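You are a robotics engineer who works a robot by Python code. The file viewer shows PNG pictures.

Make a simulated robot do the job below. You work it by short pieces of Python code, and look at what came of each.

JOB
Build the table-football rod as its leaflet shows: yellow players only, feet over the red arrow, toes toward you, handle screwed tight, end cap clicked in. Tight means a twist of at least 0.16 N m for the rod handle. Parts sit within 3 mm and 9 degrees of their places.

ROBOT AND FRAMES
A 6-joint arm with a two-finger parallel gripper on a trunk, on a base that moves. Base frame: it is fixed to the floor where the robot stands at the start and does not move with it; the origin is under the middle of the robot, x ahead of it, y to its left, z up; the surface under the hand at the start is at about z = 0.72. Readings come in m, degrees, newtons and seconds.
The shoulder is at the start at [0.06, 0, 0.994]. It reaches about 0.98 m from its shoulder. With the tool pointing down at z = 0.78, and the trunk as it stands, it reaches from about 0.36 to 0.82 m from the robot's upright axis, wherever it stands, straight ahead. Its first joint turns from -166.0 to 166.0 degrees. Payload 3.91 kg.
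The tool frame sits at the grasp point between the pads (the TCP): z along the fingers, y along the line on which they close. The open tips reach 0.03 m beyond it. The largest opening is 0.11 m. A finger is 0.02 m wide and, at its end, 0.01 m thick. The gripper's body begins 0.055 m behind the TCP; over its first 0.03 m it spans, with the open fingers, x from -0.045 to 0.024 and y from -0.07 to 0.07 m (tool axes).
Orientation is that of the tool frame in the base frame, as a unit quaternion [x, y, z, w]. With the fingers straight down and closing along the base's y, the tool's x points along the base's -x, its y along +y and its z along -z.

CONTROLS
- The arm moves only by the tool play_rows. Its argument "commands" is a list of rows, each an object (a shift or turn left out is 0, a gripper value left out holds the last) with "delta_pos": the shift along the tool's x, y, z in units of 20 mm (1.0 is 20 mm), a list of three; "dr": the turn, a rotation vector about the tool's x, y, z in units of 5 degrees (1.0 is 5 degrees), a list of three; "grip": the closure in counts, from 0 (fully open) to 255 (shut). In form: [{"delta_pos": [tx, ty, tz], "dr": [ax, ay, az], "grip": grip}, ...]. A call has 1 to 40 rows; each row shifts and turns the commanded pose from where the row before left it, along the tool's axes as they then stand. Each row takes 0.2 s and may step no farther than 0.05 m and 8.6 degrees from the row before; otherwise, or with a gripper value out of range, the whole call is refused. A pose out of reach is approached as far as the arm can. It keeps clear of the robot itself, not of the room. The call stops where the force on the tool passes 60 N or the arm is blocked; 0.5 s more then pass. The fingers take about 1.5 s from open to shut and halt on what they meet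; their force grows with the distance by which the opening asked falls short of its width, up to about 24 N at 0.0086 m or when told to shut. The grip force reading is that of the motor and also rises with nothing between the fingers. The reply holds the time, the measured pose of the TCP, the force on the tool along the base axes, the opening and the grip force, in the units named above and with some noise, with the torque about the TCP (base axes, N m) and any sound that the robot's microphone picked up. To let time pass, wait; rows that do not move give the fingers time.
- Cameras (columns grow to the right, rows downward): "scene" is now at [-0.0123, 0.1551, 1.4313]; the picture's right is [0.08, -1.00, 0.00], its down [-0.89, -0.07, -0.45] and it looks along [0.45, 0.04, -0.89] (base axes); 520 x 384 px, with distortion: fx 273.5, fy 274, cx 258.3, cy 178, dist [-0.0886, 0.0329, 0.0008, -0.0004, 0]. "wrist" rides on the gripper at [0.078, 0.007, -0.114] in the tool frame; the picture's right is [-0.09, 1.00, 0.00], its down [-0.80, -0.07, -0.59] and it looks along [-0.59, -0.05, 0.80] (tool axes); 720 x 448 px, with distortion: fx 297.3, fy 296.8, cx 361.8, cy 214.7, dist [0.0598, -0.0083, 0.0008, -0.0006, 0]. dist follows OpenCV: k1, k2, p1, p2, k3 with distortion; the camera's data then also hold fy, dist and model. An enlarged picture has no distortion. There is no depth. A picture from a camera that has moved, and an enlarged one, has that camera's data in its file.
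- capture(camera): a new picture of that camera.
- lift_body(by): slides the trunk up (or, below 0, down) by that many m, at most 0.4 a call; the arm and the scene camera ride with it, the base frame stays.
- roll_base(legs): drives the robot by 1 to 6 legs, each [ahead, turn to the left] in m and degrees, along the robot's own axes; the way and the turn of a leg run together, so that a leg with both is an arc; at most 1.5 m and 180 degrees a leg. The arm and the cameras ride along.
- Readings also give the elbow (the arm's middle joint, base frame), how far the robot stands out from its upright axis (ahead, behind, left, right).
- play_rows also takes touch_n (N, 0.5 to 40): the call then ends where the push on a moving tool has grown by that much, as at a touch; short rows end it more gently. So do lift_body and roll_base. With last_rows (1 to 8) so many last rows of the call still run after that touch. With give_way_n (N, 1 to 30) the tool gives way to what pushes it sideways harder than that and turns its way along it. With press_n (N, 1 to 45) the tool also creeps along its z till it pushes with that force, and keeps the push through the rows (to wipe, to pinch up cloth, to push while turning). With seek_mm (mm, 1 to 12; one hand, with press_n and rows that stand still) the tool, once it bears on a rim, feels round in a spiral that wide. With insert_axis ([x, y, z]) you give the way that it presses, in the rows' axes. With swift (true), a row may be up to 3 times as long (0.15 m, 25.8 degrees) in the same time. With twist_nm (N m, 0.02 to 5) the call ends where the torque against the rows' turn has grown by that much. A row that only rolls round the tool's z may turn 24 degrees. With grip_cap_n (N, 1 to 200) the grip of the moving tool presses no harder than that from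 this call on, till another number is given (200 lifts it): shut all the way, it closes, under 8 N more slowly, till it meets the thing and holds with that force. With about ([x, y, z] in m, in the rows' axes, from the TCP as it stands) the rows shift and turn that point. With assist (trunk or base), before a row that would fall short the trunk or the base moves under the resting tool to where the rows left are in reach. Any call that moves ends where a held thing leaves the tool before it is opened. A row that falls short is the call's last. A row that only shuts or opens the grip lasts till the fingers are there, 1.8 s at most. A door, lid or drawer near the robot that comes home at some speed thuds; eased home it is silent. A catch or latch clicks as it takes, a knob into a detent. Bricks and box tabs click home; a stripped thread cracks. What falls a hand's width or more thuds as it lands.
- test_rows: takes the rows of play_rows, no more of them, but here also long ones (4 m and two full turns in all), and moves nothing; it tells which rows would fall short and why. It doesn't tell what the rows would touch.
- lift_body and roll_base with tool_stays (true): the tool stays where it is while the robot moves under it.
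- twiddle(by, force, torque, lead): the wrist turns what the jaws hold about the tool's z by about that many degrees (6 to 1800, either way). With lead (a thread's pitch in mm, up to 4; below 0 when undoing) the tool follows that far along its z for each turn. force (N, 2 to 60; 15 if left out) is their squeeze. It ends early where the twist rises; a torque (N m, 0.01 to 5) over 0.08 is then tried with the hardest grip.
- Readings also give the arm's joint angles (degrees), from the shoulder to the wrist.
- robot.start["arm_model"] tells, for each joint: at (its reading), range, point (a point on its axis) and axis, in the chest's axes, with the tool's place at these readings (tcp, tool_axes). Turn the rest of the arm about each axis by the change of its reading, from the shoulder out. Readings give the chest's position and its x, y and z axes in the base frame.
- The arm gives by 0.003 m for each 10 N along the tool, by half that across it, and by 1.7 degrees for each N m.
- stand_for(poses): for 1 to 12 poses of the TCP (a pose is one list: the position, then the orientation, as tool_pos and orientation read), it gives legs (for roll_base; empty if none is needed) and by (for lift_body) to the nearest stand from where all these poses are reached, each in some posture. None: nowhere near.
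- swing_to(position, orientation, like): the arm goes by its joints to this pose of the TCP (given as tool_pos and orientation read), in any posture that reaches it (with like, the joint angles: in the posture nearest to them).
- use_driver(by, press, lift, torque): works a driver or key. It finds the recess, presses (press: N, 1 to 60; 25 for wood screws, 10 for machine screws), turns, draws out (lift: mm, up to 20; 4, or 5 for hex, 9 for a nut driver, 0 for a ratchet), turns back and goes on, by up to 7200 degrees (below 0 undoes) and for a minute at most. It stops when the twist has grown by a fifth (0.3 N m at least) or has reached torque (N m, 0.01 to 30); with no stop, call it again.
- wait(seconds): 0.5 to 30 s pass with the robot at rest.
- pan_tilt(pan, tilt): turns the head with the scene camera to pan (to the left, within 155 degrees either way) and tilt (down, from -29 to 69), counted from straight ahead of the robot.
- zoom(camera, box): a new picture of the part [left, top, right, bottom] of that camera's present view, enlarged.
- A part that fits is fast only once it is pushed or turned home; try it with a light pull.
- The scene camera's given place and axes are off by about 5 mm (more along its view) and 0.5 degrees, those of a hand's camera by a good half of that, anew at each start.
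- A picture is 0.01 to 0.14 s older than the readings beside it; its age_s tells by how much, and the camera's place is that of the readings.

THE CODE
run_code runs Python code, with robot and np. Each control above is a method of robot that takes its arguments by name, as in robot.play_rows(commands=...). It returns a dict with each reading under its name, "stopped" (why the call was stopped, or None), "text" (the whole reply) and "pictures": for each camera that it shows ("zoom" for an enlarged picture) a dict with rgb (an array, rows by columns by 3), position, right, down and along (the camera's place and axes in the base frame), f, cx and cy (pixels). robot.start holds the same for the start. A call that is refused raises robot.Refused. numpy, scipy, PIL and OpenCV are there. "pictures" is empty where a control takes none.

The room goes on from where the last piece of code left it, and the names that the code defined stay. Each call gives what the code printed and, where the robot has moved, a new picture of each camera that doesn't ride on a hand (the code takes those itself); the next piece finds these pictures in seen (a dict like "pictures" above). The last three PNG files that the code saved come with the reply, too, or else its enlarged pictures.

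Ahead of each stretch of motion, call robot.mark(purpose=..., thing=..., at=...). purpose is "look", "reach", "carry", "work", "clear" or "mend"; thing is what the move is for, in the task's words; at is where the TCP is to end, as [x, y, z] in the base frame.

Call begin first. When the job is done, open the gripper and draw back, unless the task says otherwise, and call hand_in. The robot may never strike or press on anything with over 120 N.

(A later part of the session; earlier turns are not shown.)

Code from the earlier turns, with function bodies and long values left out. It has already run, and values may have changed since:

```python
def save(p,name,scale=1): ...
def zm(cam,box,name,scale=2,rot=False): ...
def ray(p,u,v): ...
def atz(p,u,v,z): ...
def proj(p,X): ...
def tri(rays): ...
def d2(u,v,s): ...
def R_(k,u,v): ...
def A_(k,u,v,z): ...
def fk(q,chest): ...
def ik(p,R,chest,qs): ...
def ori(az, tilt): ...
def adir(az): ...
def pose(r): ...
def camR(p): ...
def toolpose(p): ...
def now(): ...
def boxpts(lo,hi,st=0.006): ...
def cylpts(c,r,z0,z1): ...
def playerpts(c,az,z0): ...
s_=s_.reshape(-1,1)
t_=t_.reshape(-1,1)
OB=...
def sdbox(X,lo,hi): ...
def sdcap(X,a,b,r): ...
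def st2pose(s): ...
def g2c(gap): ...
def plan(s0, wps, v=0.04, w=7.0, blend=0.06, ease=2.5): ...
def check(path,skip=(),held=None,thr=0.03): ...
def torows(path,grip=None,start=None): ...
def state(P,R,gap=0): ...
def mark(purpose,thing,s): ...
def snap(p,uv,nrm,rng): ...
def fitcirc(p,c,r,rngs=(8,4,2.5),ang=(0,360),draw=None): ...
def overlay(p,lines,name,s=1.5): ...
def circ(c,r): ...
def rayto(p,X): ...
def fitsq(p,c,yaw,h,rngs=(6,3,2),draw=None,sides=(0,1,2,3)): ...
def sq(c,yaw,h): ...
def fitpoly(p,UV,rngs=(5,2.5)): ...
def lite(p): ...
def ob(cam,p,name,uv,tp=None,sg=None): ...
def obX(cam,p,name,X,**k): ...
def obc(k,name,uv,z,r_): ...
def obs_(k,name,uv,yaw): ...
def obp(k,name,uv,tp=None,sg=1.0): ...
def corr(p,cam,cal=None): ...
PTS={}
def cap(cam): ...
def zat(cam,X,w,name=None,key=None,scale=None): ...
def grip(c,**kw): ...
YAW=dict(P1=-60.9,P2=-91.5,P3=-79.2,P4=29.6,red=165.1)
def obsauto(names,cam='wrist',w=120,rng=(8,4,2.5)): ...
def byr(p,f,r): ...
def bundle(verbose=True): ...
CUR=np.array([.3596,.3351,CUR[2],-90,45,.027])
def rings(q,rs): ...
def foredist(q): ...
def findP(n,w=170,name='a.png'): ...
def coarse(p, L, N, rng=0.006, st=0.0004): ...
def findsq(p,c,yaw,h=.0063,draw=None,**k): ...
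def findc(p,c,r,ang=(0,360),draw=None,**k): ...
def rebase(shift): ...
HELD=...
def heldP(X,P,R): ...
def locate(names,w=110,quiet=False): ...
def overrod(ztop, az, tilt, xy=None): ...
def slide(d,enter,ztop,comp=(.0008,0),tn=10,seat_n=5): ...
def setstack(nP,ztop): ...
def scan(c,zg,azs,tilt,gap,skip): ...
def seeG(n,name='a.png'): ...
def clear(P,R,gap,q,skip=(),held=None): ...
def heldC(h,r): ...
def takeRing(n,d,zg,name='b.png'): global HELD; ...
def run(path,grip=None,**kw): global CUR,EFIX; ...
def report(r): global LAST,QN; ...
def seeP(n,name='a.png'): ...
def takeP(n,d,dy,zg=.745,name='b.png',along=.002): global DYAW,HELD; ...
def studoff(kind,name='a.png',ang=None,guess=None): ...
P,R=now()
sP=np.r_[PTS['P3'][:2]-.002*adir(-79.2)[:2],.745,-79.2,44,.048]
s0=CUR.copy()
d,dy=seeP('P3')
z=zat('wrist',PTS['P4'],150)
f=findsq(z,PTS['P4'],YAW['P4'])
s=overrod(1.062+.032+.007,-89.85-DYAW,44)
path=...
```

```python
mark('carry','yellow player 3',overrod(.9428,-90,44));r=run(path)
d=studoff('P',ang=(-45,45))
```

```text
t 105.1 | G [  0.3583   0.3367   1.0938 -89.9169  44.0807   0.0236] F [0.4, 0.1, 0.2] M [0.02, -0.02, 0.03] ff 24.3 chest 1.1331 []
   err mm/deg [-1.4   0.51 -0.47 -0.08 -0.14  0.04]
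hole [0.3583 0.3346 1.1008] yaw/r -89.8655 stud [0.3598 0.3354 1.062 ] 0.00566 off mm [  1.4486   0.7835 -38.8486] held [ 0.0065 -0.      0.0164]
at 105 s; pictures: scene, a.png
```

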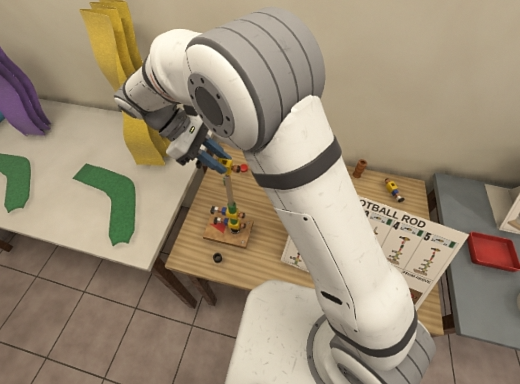

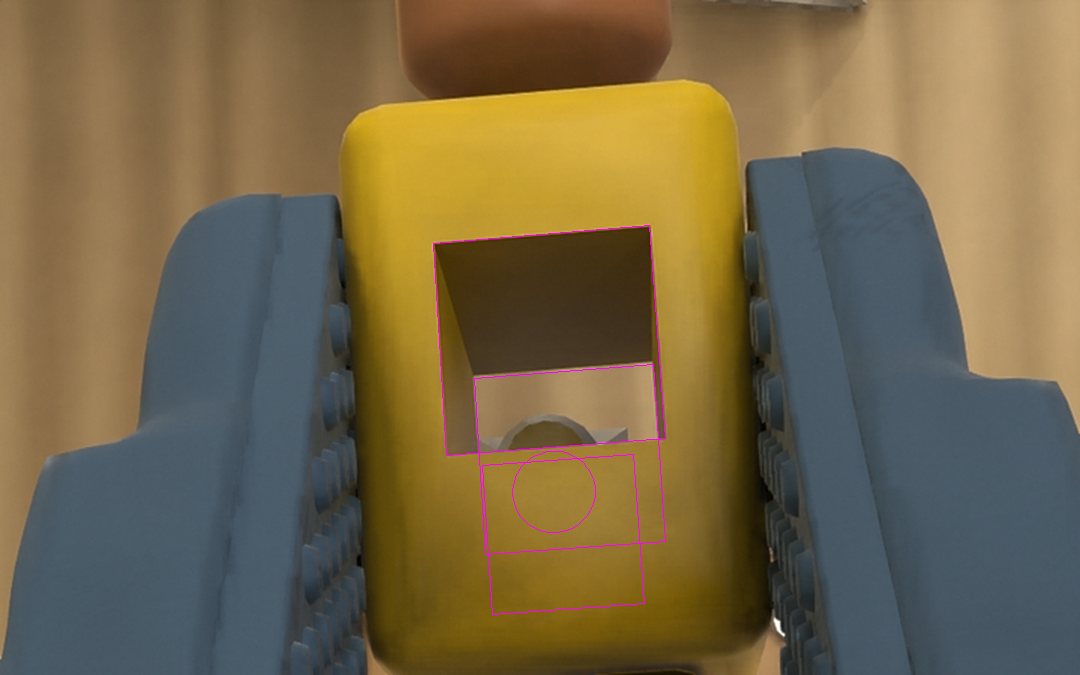

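```python
d=studoff('P',ang=(-55,55),guess=(548,462),name='b.png')
assert abs(d[0]-.00175)<.0006 and abs(d[1]+.00135)<.0006
s1=CUR+[.8*d[0],.8*d[1],-.003,0,0,0];s=s1+[0,0,-.014,0,0,0]
r=run(plan(CUR,[s1,s],v=.005,blend=.001,ease=1),touch_n=8)
d=studoff('P')
```

```text
hole [0.3583 0.3346 1.1008] yaw/r -89.8498 stud [0.3602 0.333  1.062 ] 0.00297 off mm [  1.8622  -1.5693 -38.8477] held [ 0.0065 -0.      0.0164]
t 106.4 | G [  0.3587   0.3349   1.0777 -89.8314  44.2001   0.0236] F [0.2, 0.2, -1.0] M [-0.03, -0.02, -0.02] ff 24.2 chest 1.1331 []
   err mm/deg [-2.45 -0.04  0.41 -0.2  -0.17  0.13]
hole [0.3588 0.3328 1.0848] yaw/r -89.7516 stud [0.3585 0.3335 1.062 ] 0.0039 off mm [ -0.2324   0.7059 -22.838 ] held [ 0.0065 -0.      0.0163]
at 106 s; pictures: scene, b.png, a.png
```

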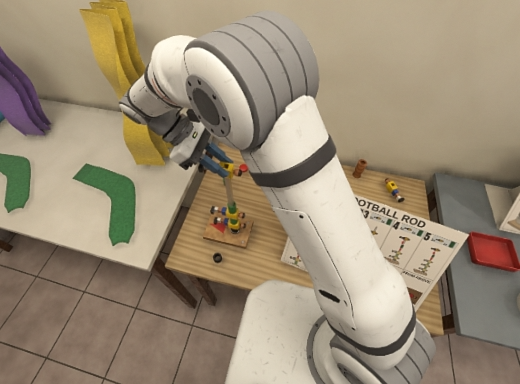

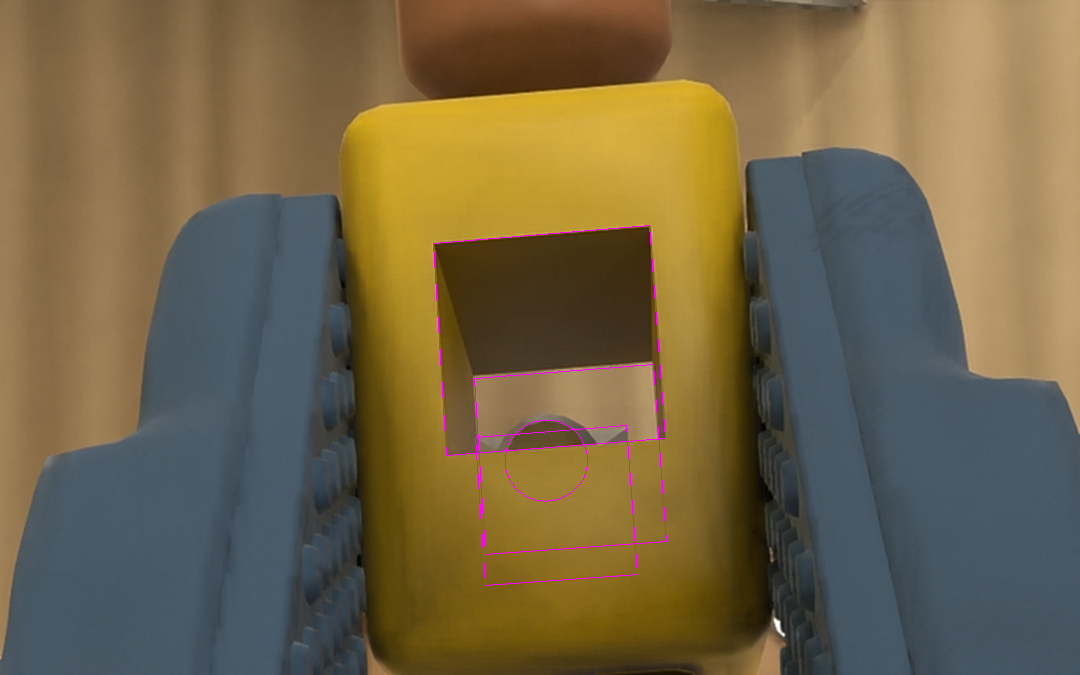

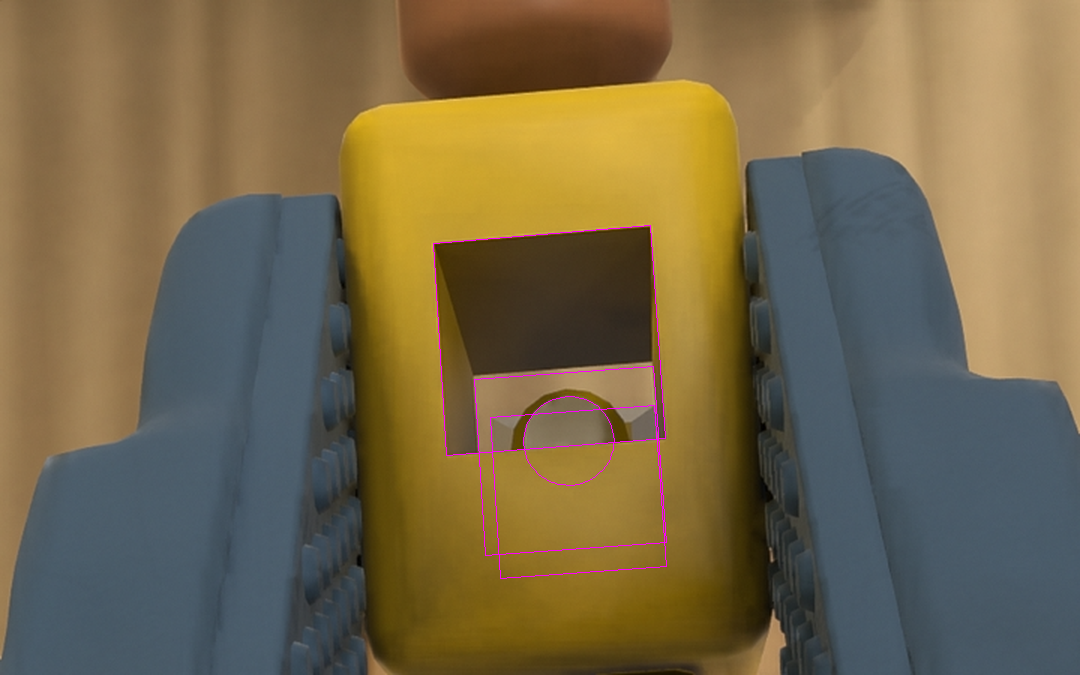

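```python
ok=slide([-.0003,.0006],.026,.9428,comp=(0,0),tn=12)
P,R=now();zat('scene',P+R@HELD,80,'b.png')
setstack(3,.943)
PTS['G3'][:2]=.5432,.4228
for tl in (32,45): print(tl);scan(PTS['G3'],.752,list(range(-240,-155,10))+list(range(-80,-19,10)),tl,.044,['G3'])
```

```text
t 108.0 | G [  0.3604   0.3345   1.0515 -89.7392  44.2533   0.0236] F [-0.4, -0.8, -0.5] M [-0.03, -0.02, -0.02] ff 23.8 chest 1.1331 []
   err mm/deg [-0.52 -1.07  0.25 -0.25 -0.2   0.22]
t 109.9 | G [  0.3598   0.3361   0.9419 -89.8609  43.9188   0.0236] F [-0.1, 2.8, 0.4] M [0.08, -0.02, -0.01] ff 24.3 chest 1.1331 []
   err mm/deg [-1.11  0.5  -1.15  0.08 -0.35  0.1 ]
t 111.3 | G [  0.3598   0.336    0.937  -89.7374  44.0674   0.0236] F [-0.5, 0.5, 2.7] M [0.0, 0.02, -0.01] ff 23.8 chest 1.133 ["stopped in row 5: the force on the tool changed by as much as was asked; the commanded pose now lies on the row's line, as far along as the tool got"]
top of part [0.3599 0.3338 0.9437] expected 0.9428
32
-240 [-30.  71.  75.  48.  45.  52.] 0.0 [('cap', 0.045, 'fing'), ('ltab', 0.087, 'fing'), ('block', 0.099, 'fing'), ('washer', 0.106, 'body')]
-230 [-31.  73.  69.  42.  52.  50.] 0.0 [('cap', 0.05, 'body'), ('ltab', 0.081, 'fing'), ('block', 0.1, 'fing'), ('washer', 0.105, 'body')]
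-220 [-31.  76.  63.  36.  59.  47.] 0.0 [('cap', 0.05, 'body'), ('ltab', 0.073, 'body'), ('wall', 0.091, 'wrist'), ('washer', 0.1, 'body')]
-210 [-32.  79.  56.  31.  65.  44.] 0.0 [('cap', 0.05, 'body'), ('ltab', 0.065, 'body'), ('wall', 0.079, 'wrist'), ('rod', 0.093, 'elb')]
-200 [-33.  82.  49.  26.  72.  39.] 0.0 [('cap', 0.05, 'body'), ('ltab', 0.058, 'body'), ('wall', 0.07, 'wrist'), ('rod', 0.079, 'up')]
-190 [-34.  85.  41.  22.  79.  35.] 0.0 [('cap', 0.05, 'body'), ('ltab', 0.052, 'body'), ('rod', 0.059, 'up'), ('wall', 0.064, 'wrist')]
-180 [-35.  89.  32.  18.  86.  29.] 0.0 [('rod', 0.04, 'up'), ('ltab', 0.044, 'body'), ('cap', 0.047, 'fing'), ('wall', 0.063, 'wrist')]
-170 [-36.  94.  21.  14.  94.  24.] 0.0 [('rod', 0.025, 'up'), ('ltab', 0.03, 'body'), ('cap', 0.042, 'fing'), ('wall', 0.064, 'wrist')]
-160 [-38.  99.  11.  10. 100.  17.] 0.003 [('ltab', 0.018, 'body'), ('rod', 0.018, 'elb'), ('cap', 0.038, 'fing'), ('stack', 0.042, 'up')]
-80 [-49.  82.  47. -25.  74. -38.] 0.0 [('ltab', 0.005, 'body'), ('rod', 0.006, 'elb'), ('cap', 0.041, 'fing'), ('cloth', 0.05, 'wrist')]
-70 [-50.  79.  54. -30.  67. -43.] 0.0 [('ltab', -0.0, 'body'), ('rod', 0.021, 'elb'), ('cap', 0.045, 'fing'), ('cloth', 0.055, 'wrist')]
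-60 [-51.  77.  61. -35.  60. -47.] 0.0 [('ltab', 0.001, 'body'), ('rod', 0.031, 'elb'), ('cap', 0.049, 'fing'), ('cloth', 0.064, 'wrist')]
-50 [-52.  74.  67. -40.  53. -50.] 0.0 [('ltab', 0.003, 'body'), ('rod', 0.038, 'elb'), ('cap', 0.054, 'fing'), ('block', 0.066, 'body')]
-40 [-52.  72.  73. -47.  47. -52.] 0.0 [('ltab', 0.005, 'body'), ('rod', 0.043, 'fore'), ('cap', 0.059, 'fing'), ('block', 0.063, 'body')]
-30 [-52.  70.  79. -54.  40. -53.] 0.0 [('ltab', 0.008, 'body'), ('rod', 0.037, 'fore'), ('stack', 0.05, 'fore'), ('cap', 0.063, 'fing')]
-20 [-51.  68.  84. -63.  34. -53.] 0.0 [('ltab', 0.017, 'body'), ('rod', 0.028, 'fore'), ('stack', 0.035, 'fore'), ('cap', 0.06, 'fing')]
45
-240 [-27.  75.  72.  59.  55.  42.] 0.0 [('cap', 0.031, 'body'), ('washer', 0.085, 'body'), ('ltab', 0.088, 'fing'), ('block', 0.099, 'fing')]
-230 [-27.  78.  63.  51.  63.  43.] 0.0 [('cap', 0.031, 'body'), ('wall', 0.08, 'wrist'), ('ltab', 0.085, 'fing'), ('washer', 0.085, 'body')]
-220 [-28.  82.  54.  44.  71.  43.] 0.0 [('cap', 0.031, 'body'), ('wall', 0.06, 'wrist'), ('ltab', 0.08, 'fing'), ('washer', 0.081, 'body')]
-210 [-29.  87.  43.  38.  80.  42.] 0.0 [('cap', 0.031, 'body'), ('wall', 0.044, 'wrist'), ('ltab', 0.072, 'body'), ('washer', 0.075, 'body')]
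-200 [-30.  93.  28.  33.  91.  41.] 0.0 [('cap', 0.031, 'body'), ('wall', 0.032, 'wrist'), ('back', 0.041, 'up'), ('leaf', 0.041, 'up')]
-190 [-32. 101.  11.  29. 101.  39.] 0.008 [('back', 0.02, 'up'), ('leaf', 0.02, 'up'), ('wall', 0.025, 'wrist'), ('cap', 0.031, 'body')]
-180 [-33. 100.  11.  24. 103.  32.] 0.019 [('wall', 0.023, 'wrist'), ('back', 0.03, 'up'), ('leaf', 0.031, 'up'), ('cap', 0.031, 'body')]
-170 [-35. 100.  11.  19. 104.  25.] 0.029 [('ltab', 0.024, 'body2'), ('wall', 0.025, 'wrist'), ('cap', 0.031, 'body'), ('rod', 0.038, 'up')]
-160 [-37. 100.  11.  13. 105.  17.] 0.036 [('ltab', 0.008, 'body2'), ('rod', 0.026, 'up'), ('wall', 0.032, 'wrist'), ('cap', 0.033, 'body')]
-80 [-52.  96.  22. -32.  95. -41.] 0.0 [('rod', -0.032, 'elb'), ('ltab', -0.009, 'body2'), ('cloth', 0.011, 'wrist'), ('stack', 0.035, 'elb')]
-70 [-53.  88.  40. -37.  82. -42.] 0.0 [('rod', -0.011, 'elb'), ('ltab', -0.009, 'body2'), ('cloth', 0.019, 'wrist'), ('cap', 0.045, 'fing')]
-60 [-54.  83.  52. -42.  73. -43.] 0.0 [('ltab', -0.009, 'body2'), ('rod', 0.012, 'elb'), ('cloth', 0.032, 'wrist'), ('cap', 0.049, 'fing')]
-50 [-55.  79.  61. -49.  65. -43.] 0.0 [('ltab', -0.007, 'body2'), ('rod', 0.028, 'elb'), ('block', 0.05, 'body'), ('cloth', 0.053, 'wrist')]
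-40 [-55.  76.  70. -57.  57. -42.] 0.0 [('ltab', -0.009, 'body2'), ('rod', 0.035, 'elb'), ('block', 0.045, 'body'), ('stack', 0.053, 'fore')]
-30 [-55.  73.  77. -67.  50. -40.] 0.0 [('ltab', -0.003, 'body2'), ('stack', 0.037, 'fore'), ('rod', 0.038, 'elb'), ('block', 0.045, 'body')]
-20 [-55.  71.  84. -79.  44. -36.] 0.0 [('ltab', 0.007, 'body2'), ('stack', 0.018, 'fore'), ('rod', 0.033, 'fore'), ('block', 0.047, 'body')]
at 111 s; pictures: scene, b.png
```

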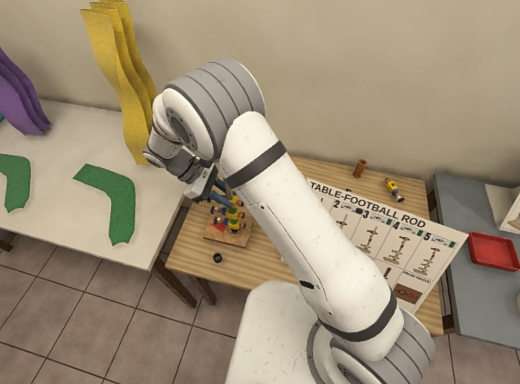

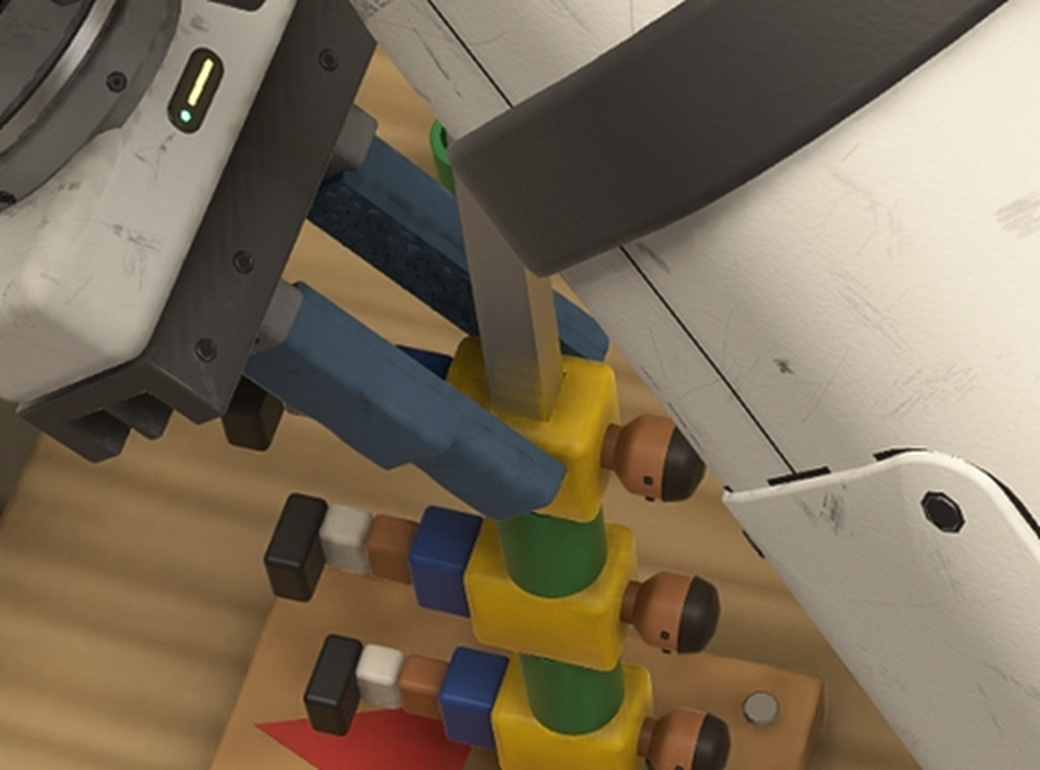

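```python
sG=np.r_[PTS['G3'][:2],.749,-200,32,.044]
s0=CUR.copy();s0[5]=.044
path=plan(s0,[[.362,.385,.985,-92,44,.044],[.47,.40,.96,-145,38,.044],sG+[0,0,.10,8,0,0],sG+[0,0,.032,0,0,0]],v=.03,blend=[.03,.05,.04])
check(np.vstack([path,sG]),thr=.05)
```

```text
21 rows; q range [-59.  48.  48. -21.  72. -19.] [-33.  82.  93.  26.  97.  40.] max step [2.5 4.1 6.  3.2 5.1 4.5]
    rod (0.015, 'fing', [0.361, 0.343, 0.944])
    rod/arm (0.038, 'cam', [0.361, 0.343, 0.944])
    G3 (0.009, 'fing', [0.543, 0.423, 0.749])
    cap (0.047, 'body', [0.543, 0.423, 0.749])
    stack (0.005, 'fing', [0.361, 0.343, 0.944])
    stack/arm (0.036, 'body', [0.361, 0.343, 0.944])
at 111 s; pictures: none, as the robot has not moved
```

```python
mark('clear','yellow player 3',path[3]);grip(g2c(.044))
mark('reach','green spacer 3',sG);r=run(path)
d=seeG('G3');save(cap('wrist'),'b.png',1.5)
```

```text
t 112.1 | G [  0.3599   0.3361   0.9367 -89.7394  44.0839   0.0434] F [-0.5, -0.5, 0.1] M [0.01, 0.02, 0.01] ff 0.1 chest 1.1331 ['mean force: [0.08, 0.39, 0.65]']
t 116.5 | G [  0.5432   0.4253   0.7807 159.8904  32.0522   0.0434] F [0.8, 0.6, -0.6] M [-0.03, 0.0, 0.01] ff 0.0 chest 1.1331 []
   err mm/deg [ 0.01  2.54 -0.27  0.1   0.02 -0.11]
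G3 (array([0.5436, 0.4271, 0.759 ]), np.float64(0.008818493994689638), 1.1280562915334802e-06) [0.5436 0.4271 0.7574] from G mm [  0.4016   1.7846 -21.7192]
at 117 s; pictures: scene, a.png, b.png
```

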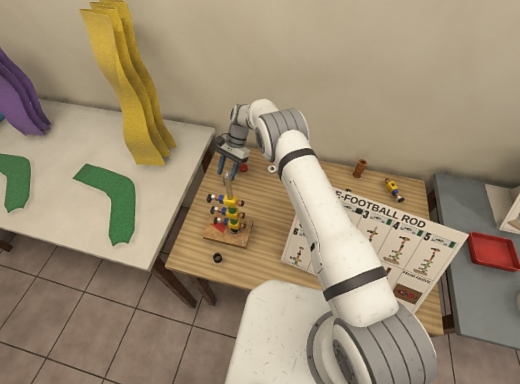

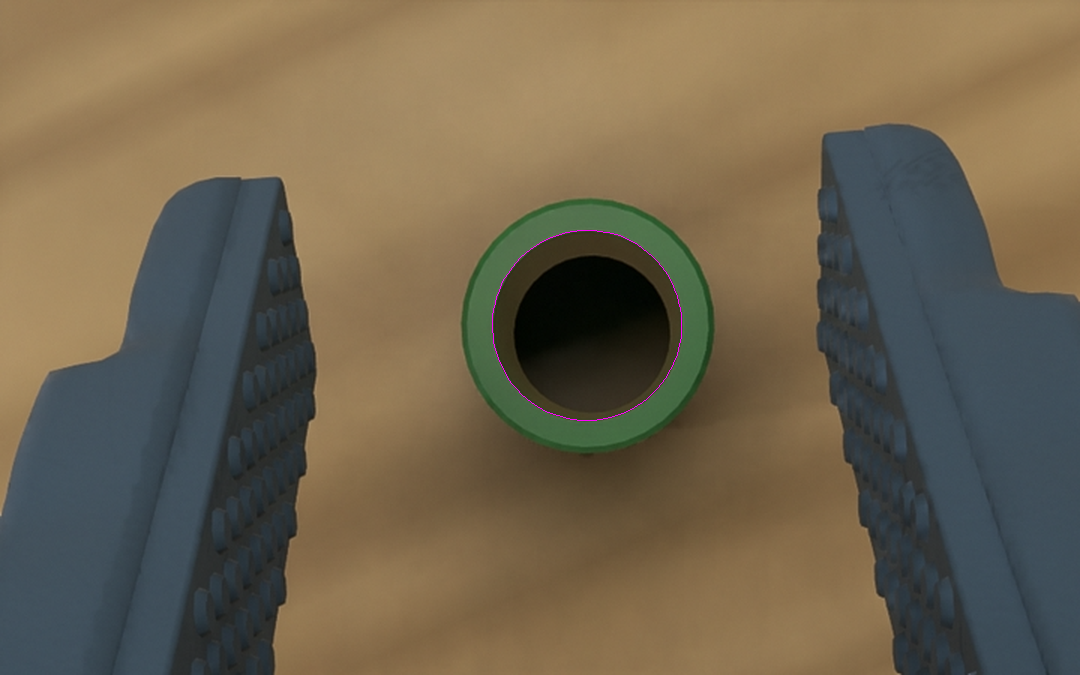

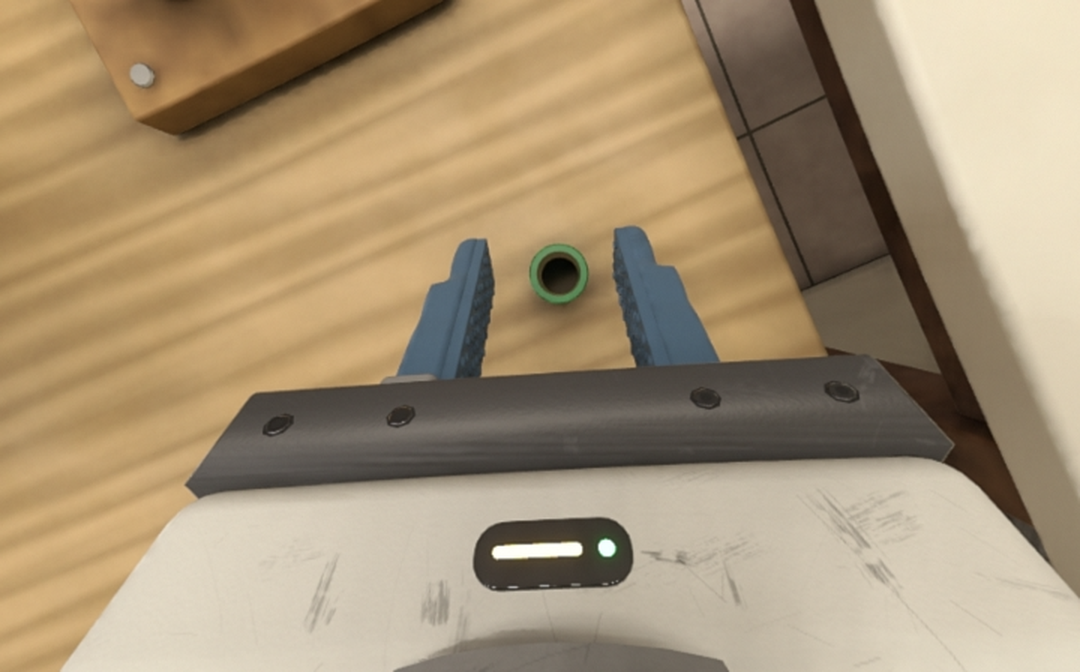

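```python
PTS['G3'][:2]=.5436,.426
r=takeRing('G3',d,.751)
assert .021<r['finger_gap']<.025
s=overrod(1.062+.038+.008,-215,32);s2=overrod(1.062+.038-.008,-215,32);s3=overrod(.9808,-215,32)
path=plan(CUR,[[.535,.418,.85,-201,32,.024],[.44,.37,1.13,-211,32,.024],s+[0,0,.03,0,0,0],s],blend=[.05,.05,.02])
path=np.vstack([path,plan(s,[s2],v=.006,ease=1)])
check(np.vstack([path[:-3],plan(s2,[s3])]));check(path[:-3],held=heldC(.038,.012))
```

```text
t 117.7 | G [  0.5434   0.4251   0.7525 159.9964  31.9365   0.0434] F [0.1, -0.5, 0.0] M [0.03, -0.02, 0.01] ff 0.0 chest 1.1331 []
   err mm/deg [-0.16  0.54  1.53 -0.01 -0.06 -0.  ]
t 118.4 | G [  0.5436   0.4253   0.753  159.9948  31.9594   0.0224] F [0.3, 0.6, -0.8] M [0.05, -0.03, -0.02] ff 24.2 chest 1.1331 ['mean force: [0.01, -0.18, -0.08]']
(array([0.544, 0.425, 0.759]), np.float64(0.008942857933495918), 1.8927682621612194e-06) [ 0.0031 -0.0001  0.014 ]
21 rows; q range [-34.  18.  50.  26.  53.  40.] [-33.  80. 115.  38.  77.  54.] max step [0.5 5.7 8.  1.6 3.8 3.2]
    rod (0.005, 'fing', [0.359, 0.334, 1.073])
    rod/arm (0.013, 'body', [0.359, 0.334, 0.986])
    stack (0.015, 'fing', [0.359, 0.334, 0.974])
16 rows; q range [-34.  18.  50.  26.  67.  40.] [-33.  80. 110.  33.  77.  54.] max step [0.5 5.7 8.  1.1 3.5 2.2]
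    rod (0.005, 'held', [0.359, 0.334, 1.098])
at 118 s; pictures: scene, b.png
```

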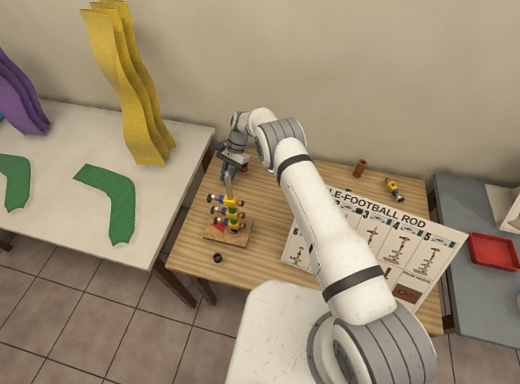

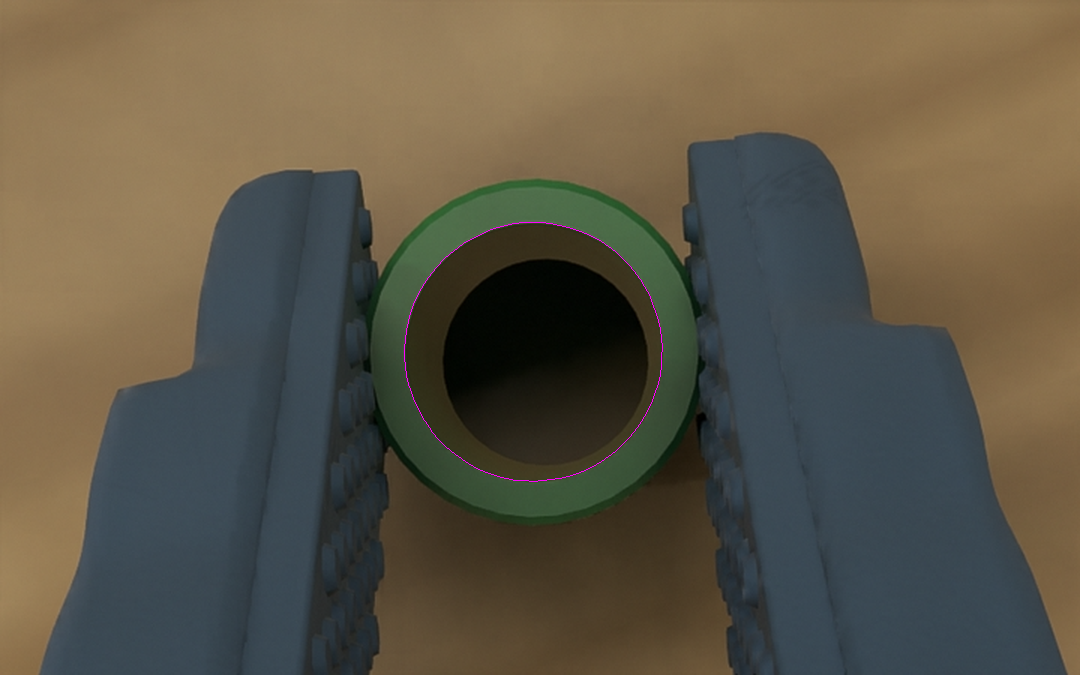

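```python
mark('carry','green spacer 3',s3);r=run(path)
d=studoff(.038,ang=(-180,180))
```

```text
t 122.5 | G [  0.3595   0.3357   1.0839 145.0109  31.5578   0.0224] F [0.1, 0.6, 0.2] M [0.0, 0.0, 0.04] ff 23.9 chest 1.1331 []
   err mm/deg [ 0.13  1.38 -1.44  0.   -0.54  0.01]
hole [0.3599 0.3354 1.0906] yaw/r 0.0089 stud [0.361  0.3359 1.062 ] 0.00296 off mm [  1.0923   0.528  -28.6293] held [ 0.0031 -0.0001  0.014 ]
at 123 s; pictures: scene, a.png
```

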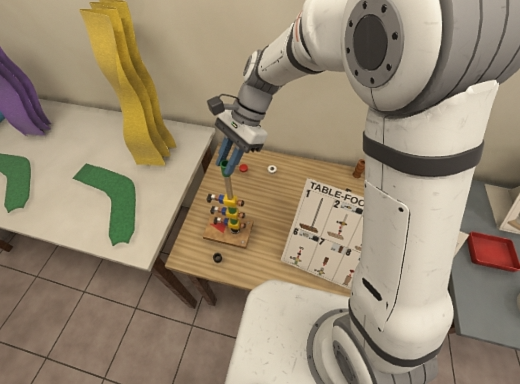

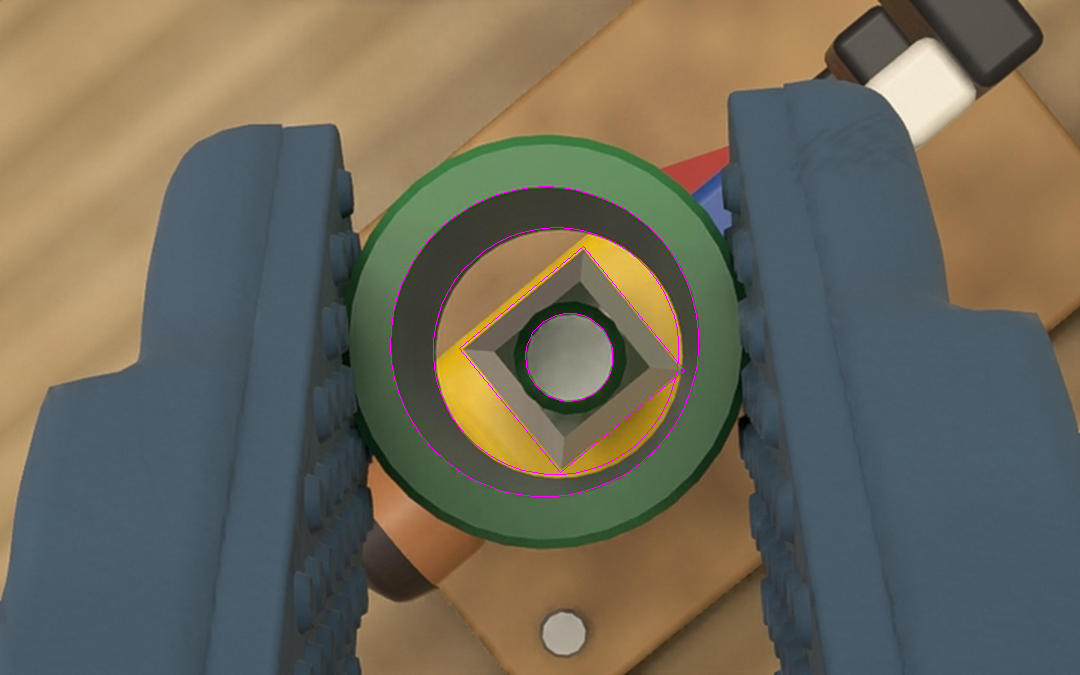

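```python
ok=slide([.0010,.0003],.027,.9812,comp=(0,0),tn=12)
P,R=now();zat('scene',P+R@HELD,90,'b.png')
setstack(3,.981)
sP=np.r_[PTS['P4'][:2]-.001*adir(29.5)[:2],.744,29.5-360,28,.048]
s0=CUR.copy();s0[5]=.046
path=plan(s0,[[.395,.308,1.0,-217,32,.046],[.56,.19,1.0,-255,30,.048],[.635,-.08,.93,-310,28,.048],sP+[-.005,.005,.095,2,0,0],sP+[0,0,.035,0,0,0]],v=.038,blend=[.025,.1,.1,.04])
check(np.vstack([path,sP]),thr=.07)
```

```text
t 124.3 | G [  0.3595   0.3339   1.0592 144.9637  31.4811   0.0224] F [-0.4, -0.4, 0.5] M [0.05, 0.02, 0.0] ff 23.3 chest 1.1331 []
   err mm/deg [-0.89 -0.8   0.87 -0.14 -0.54 -0.04]
t 126.1 | G [  0.3583   0.3352   0.9823 145.0312  31.5838   0.0224] F [0.4, 0.1, -0.4] M [0.01, 0.0, 0.01] ff 24.0 chest 1.1331 []
   err mm/deg [-2.07  0.55  0.77 -0.01 -0.5   0.03]
t 127.7 | G [  0.3593   0.3346   0.9729 145.0205  31.6293   0.0224] F [-0.6, -0.1, 0.4] M [-0.01, 0.06, 0.01] ff 23.5 chest 1.133 ["stopped in row 5: the force on the tool changed by as much as was asked; the commanded pose now lies on the row's line, as far along as the tool got"]
top of part [0.3596 0.3342 0.9796] expected 0.9812
23 rows; q range [-32.  30.  88.  36.  24.  40.] [ 25.  66. 114.  71.  57.  70.] max step [4.2 4.3 2.9 4.  2.4 4.4]
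    leaf (0.059, 'body', [0.477, 0.25, 1.0])
    back (0.061, 'body', [0.477, 0.25, 1.0])
    rod (0.017, 'fing', [0.369, 0.328, 0.98])
    rod/arm (0.025, 'body', [0.369, 0.328, 0.98])
    rtab (0.048, 'body', [0.673, -0.19, 0.744])
    wall (0.068, 'cam', [0.673, -0.19, 0.744])
    P4 (0.01, 'fing', [0.673, -0.19, 0.744])
    stack (0.01, 'fing', [0.369, 0.328, 0.98])
at 128 s; pictures: scene, b.png
```

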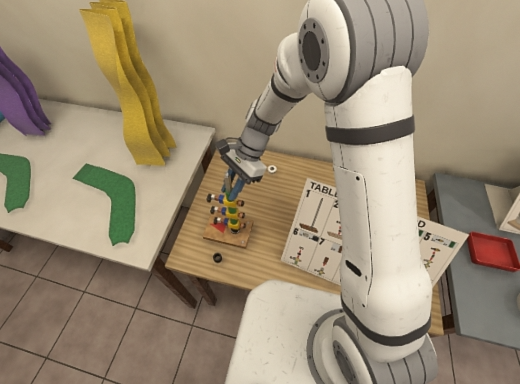

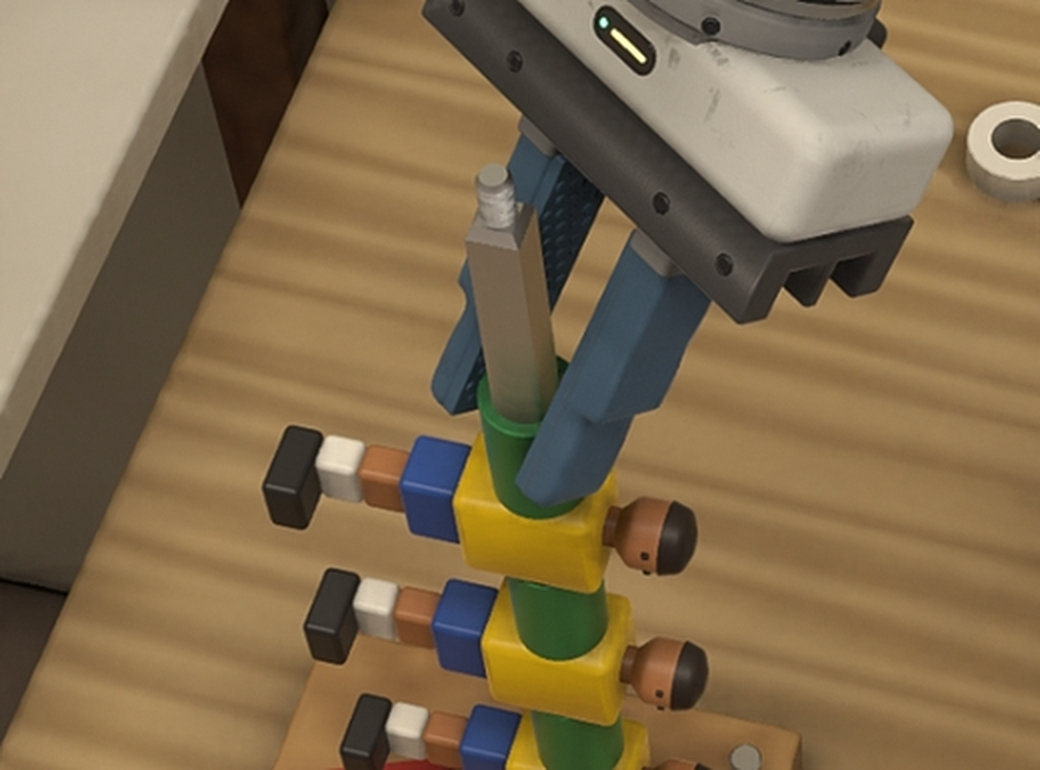

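```python
mark('clear','green spacer 3',path[2]);grip(g2c(.046))
mark('reach','yellow player 4',sP);r=run(path,'path')
d,dy=seeP('P4');save(cap('wrist'),'b.png',1.5)
```

```text
t 128.4 | G [  0.3594   0.3347   0.9726 145.0157  31.6314   0.0464] F [0.0, 0.1, 0.4] M [0.01, 0.0, 0.01] ff 0.0 chest 1.1331 ['mean force: [-0.17, 0.18, 0.36]']
t 133.3 | G [ 0.6736 -0.1923  0.7822 29.7316 27.8715  0.0464] F [-0.6, -0.4, -0.1] M [0.01, -0.04, 0.02] ff 0.1 chest 1.1331 []
   err mm/deg [ 0.69 -2.48  3.25 -0.42 -0.09  0.23]
P4 (array([ 0.6738, -0.1897,  0.7531]), np.float64(29.52843748839109), np.float64(0.006283634077419827), 2.6863933156617316e-06) from G mm [  0.1345   2.5335 -29.1758] dyaw -0.20315856658442044
at 133 s; pictures: scene, a.png, b.png
```

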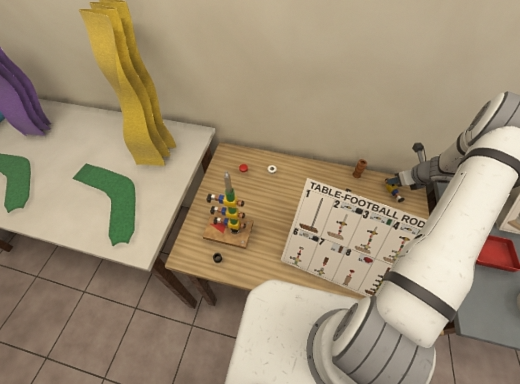

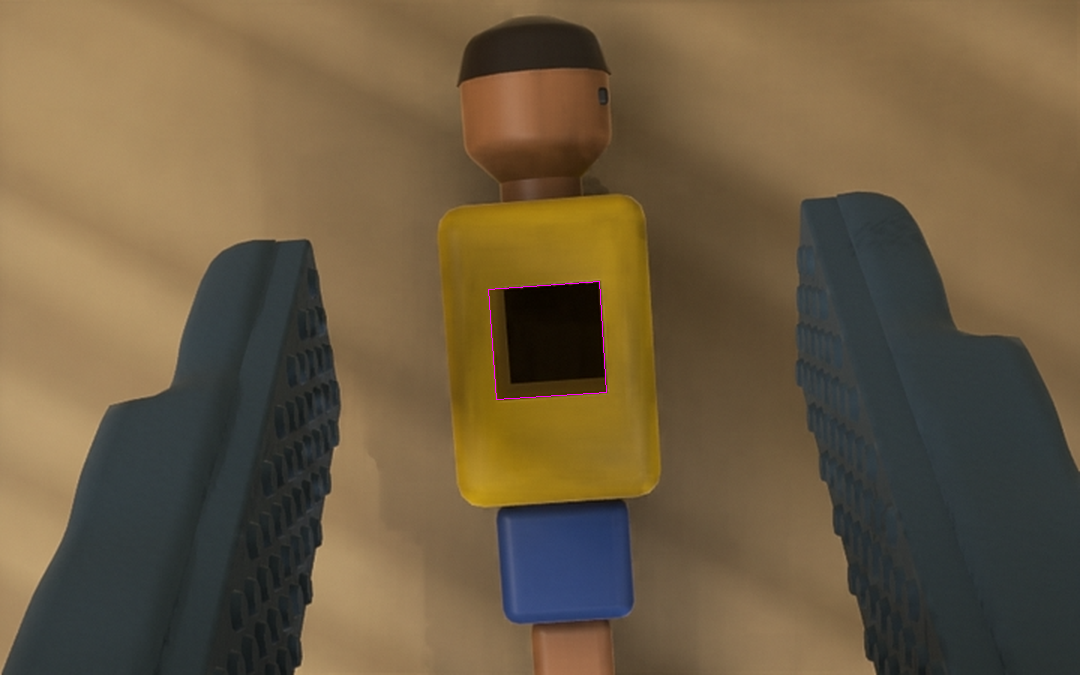

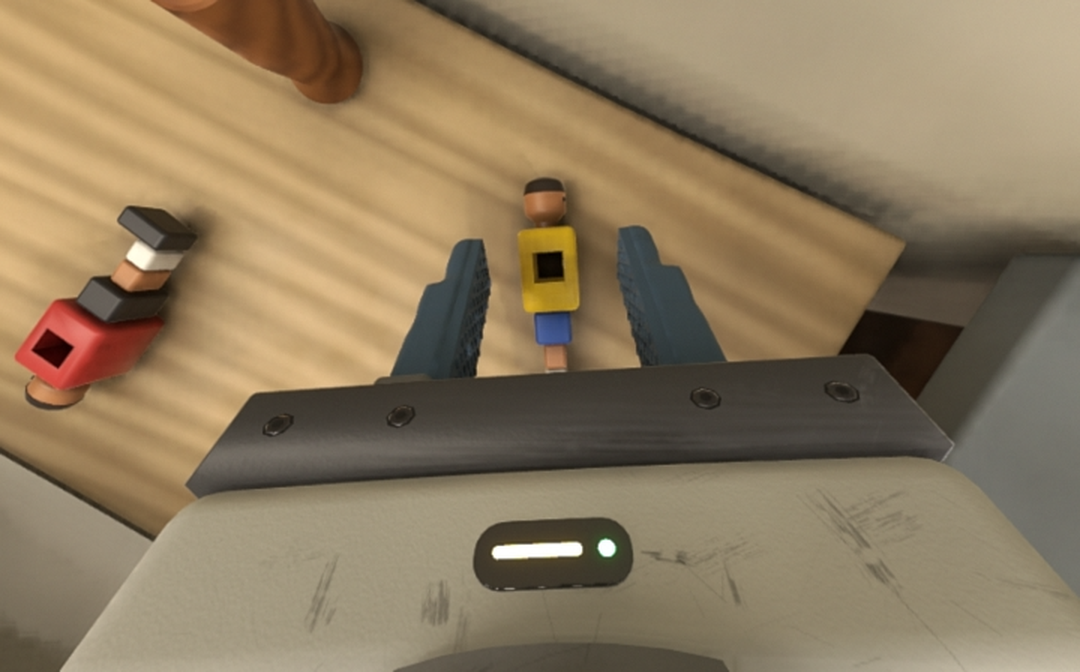

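```python
takeP('P4',d*.7,dy,zg=.743,along=.000)
s=overrod(1.062+.032+.007,-89.85-DYAW,28)
path=plan(CUR,[[.66,-.18,.87,-325,28,.024],[.57,-.03,1.03,-250,28,.024],[.48,.25,1.135,-145,28,.024],s+[0,0,.035,-3,0,0],s],w=7.8,blend=[.06,.1,.08,.025])
check(path,held=heldP,thr=.07)
```

```text
t 134.5 | G [ 0.6738 -0.1893  0.7455 29.6588 27.7854  0.0464] F [-0.5, -0.5, 0.5] M [-0.03, -0.04, 0.01] ff 0.1 chest 1.1331 []
   err mm/deg [ 0.81 -1.28  2.46 -0.47 -0.02  0.26]
t 135.4 | G [ 0.6736 -0.1892  0.7466 29.397  27.8634  0.0238] F [1.1, -0.9, -0.1] M [-0.03, -0.01, 0.02] ff 23.5 chest 1.1331 ['mean force: [-0.03, 0.04, 0.23]']
(array([ 0.6743, -0.1887,  0.7531]), np.float64(29.580546804508835), np.float64(0.0063559524858173315), 3.803580544099478e-06) [ 0.0045 -0.      0.0136] 0.18351539126258842
35 rows; q range [-56.  25.  86. -16.  24. -28.] [25. 65. 99. 70. 91. 69.] max step [3.6 4.9 2.4 5.9 4.6 3.9]
    rod (0.007, 'held', [0.36, 0.335, 1.093])
    rtab (0.054, 'body', [0.672, -0.187, 0.757])
    wall (0.06, 'held', [0.672, -0.187, 0.757])
at 135 s; pictures: scene, b.png
```

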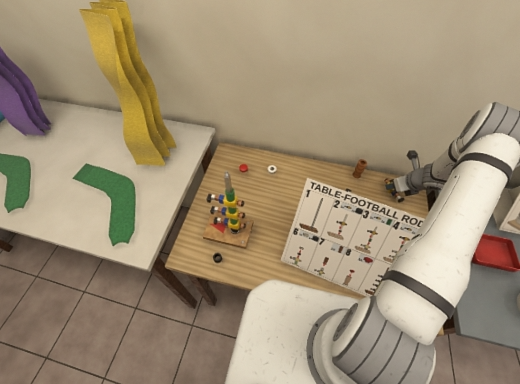

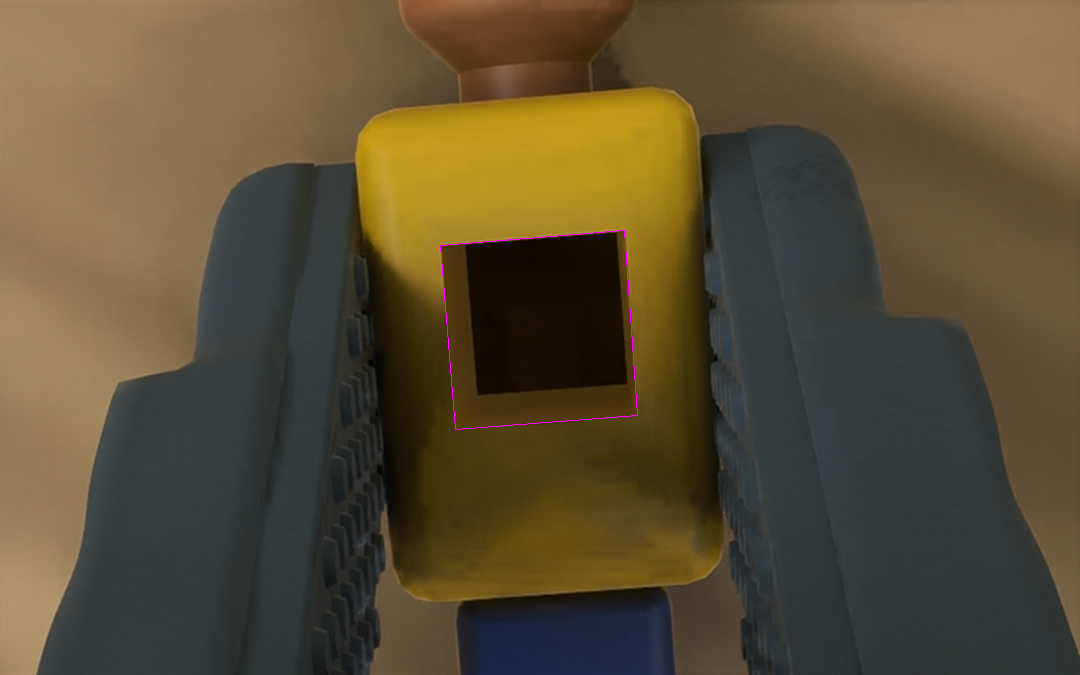

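```python
mark('carry','yellow player 4',overrod(1.0125,-90,28));r=run(path)
d=studoff('P',ang=(-180,180));P,R=now();zat('scene',P+R@HELD-[0,0,.05],110,'b.png');
```

```text
t 142.8 | G [  0.3577   0.3355   1.0934 -90.0035  27.8164   0.0235] F [-0.8, 0.6, -0.6] M [0.01, -0.01, -0.01] ff 23.6 chest 1.1331 []
   err mm/deg [-2.08  0.55  0.15  0.18  0.04  0.03]
hole [0.3577 0.3345 1.1012] yaw/r -89.8711 stud [0.3584 0.3327 1.062 ] 0.00298 off mm [  0.7344  -1.7456 -39.1726] held [ 0.0045 -0.      0.0136]
at 143 s; pictures: scene, a.png, b.png
```

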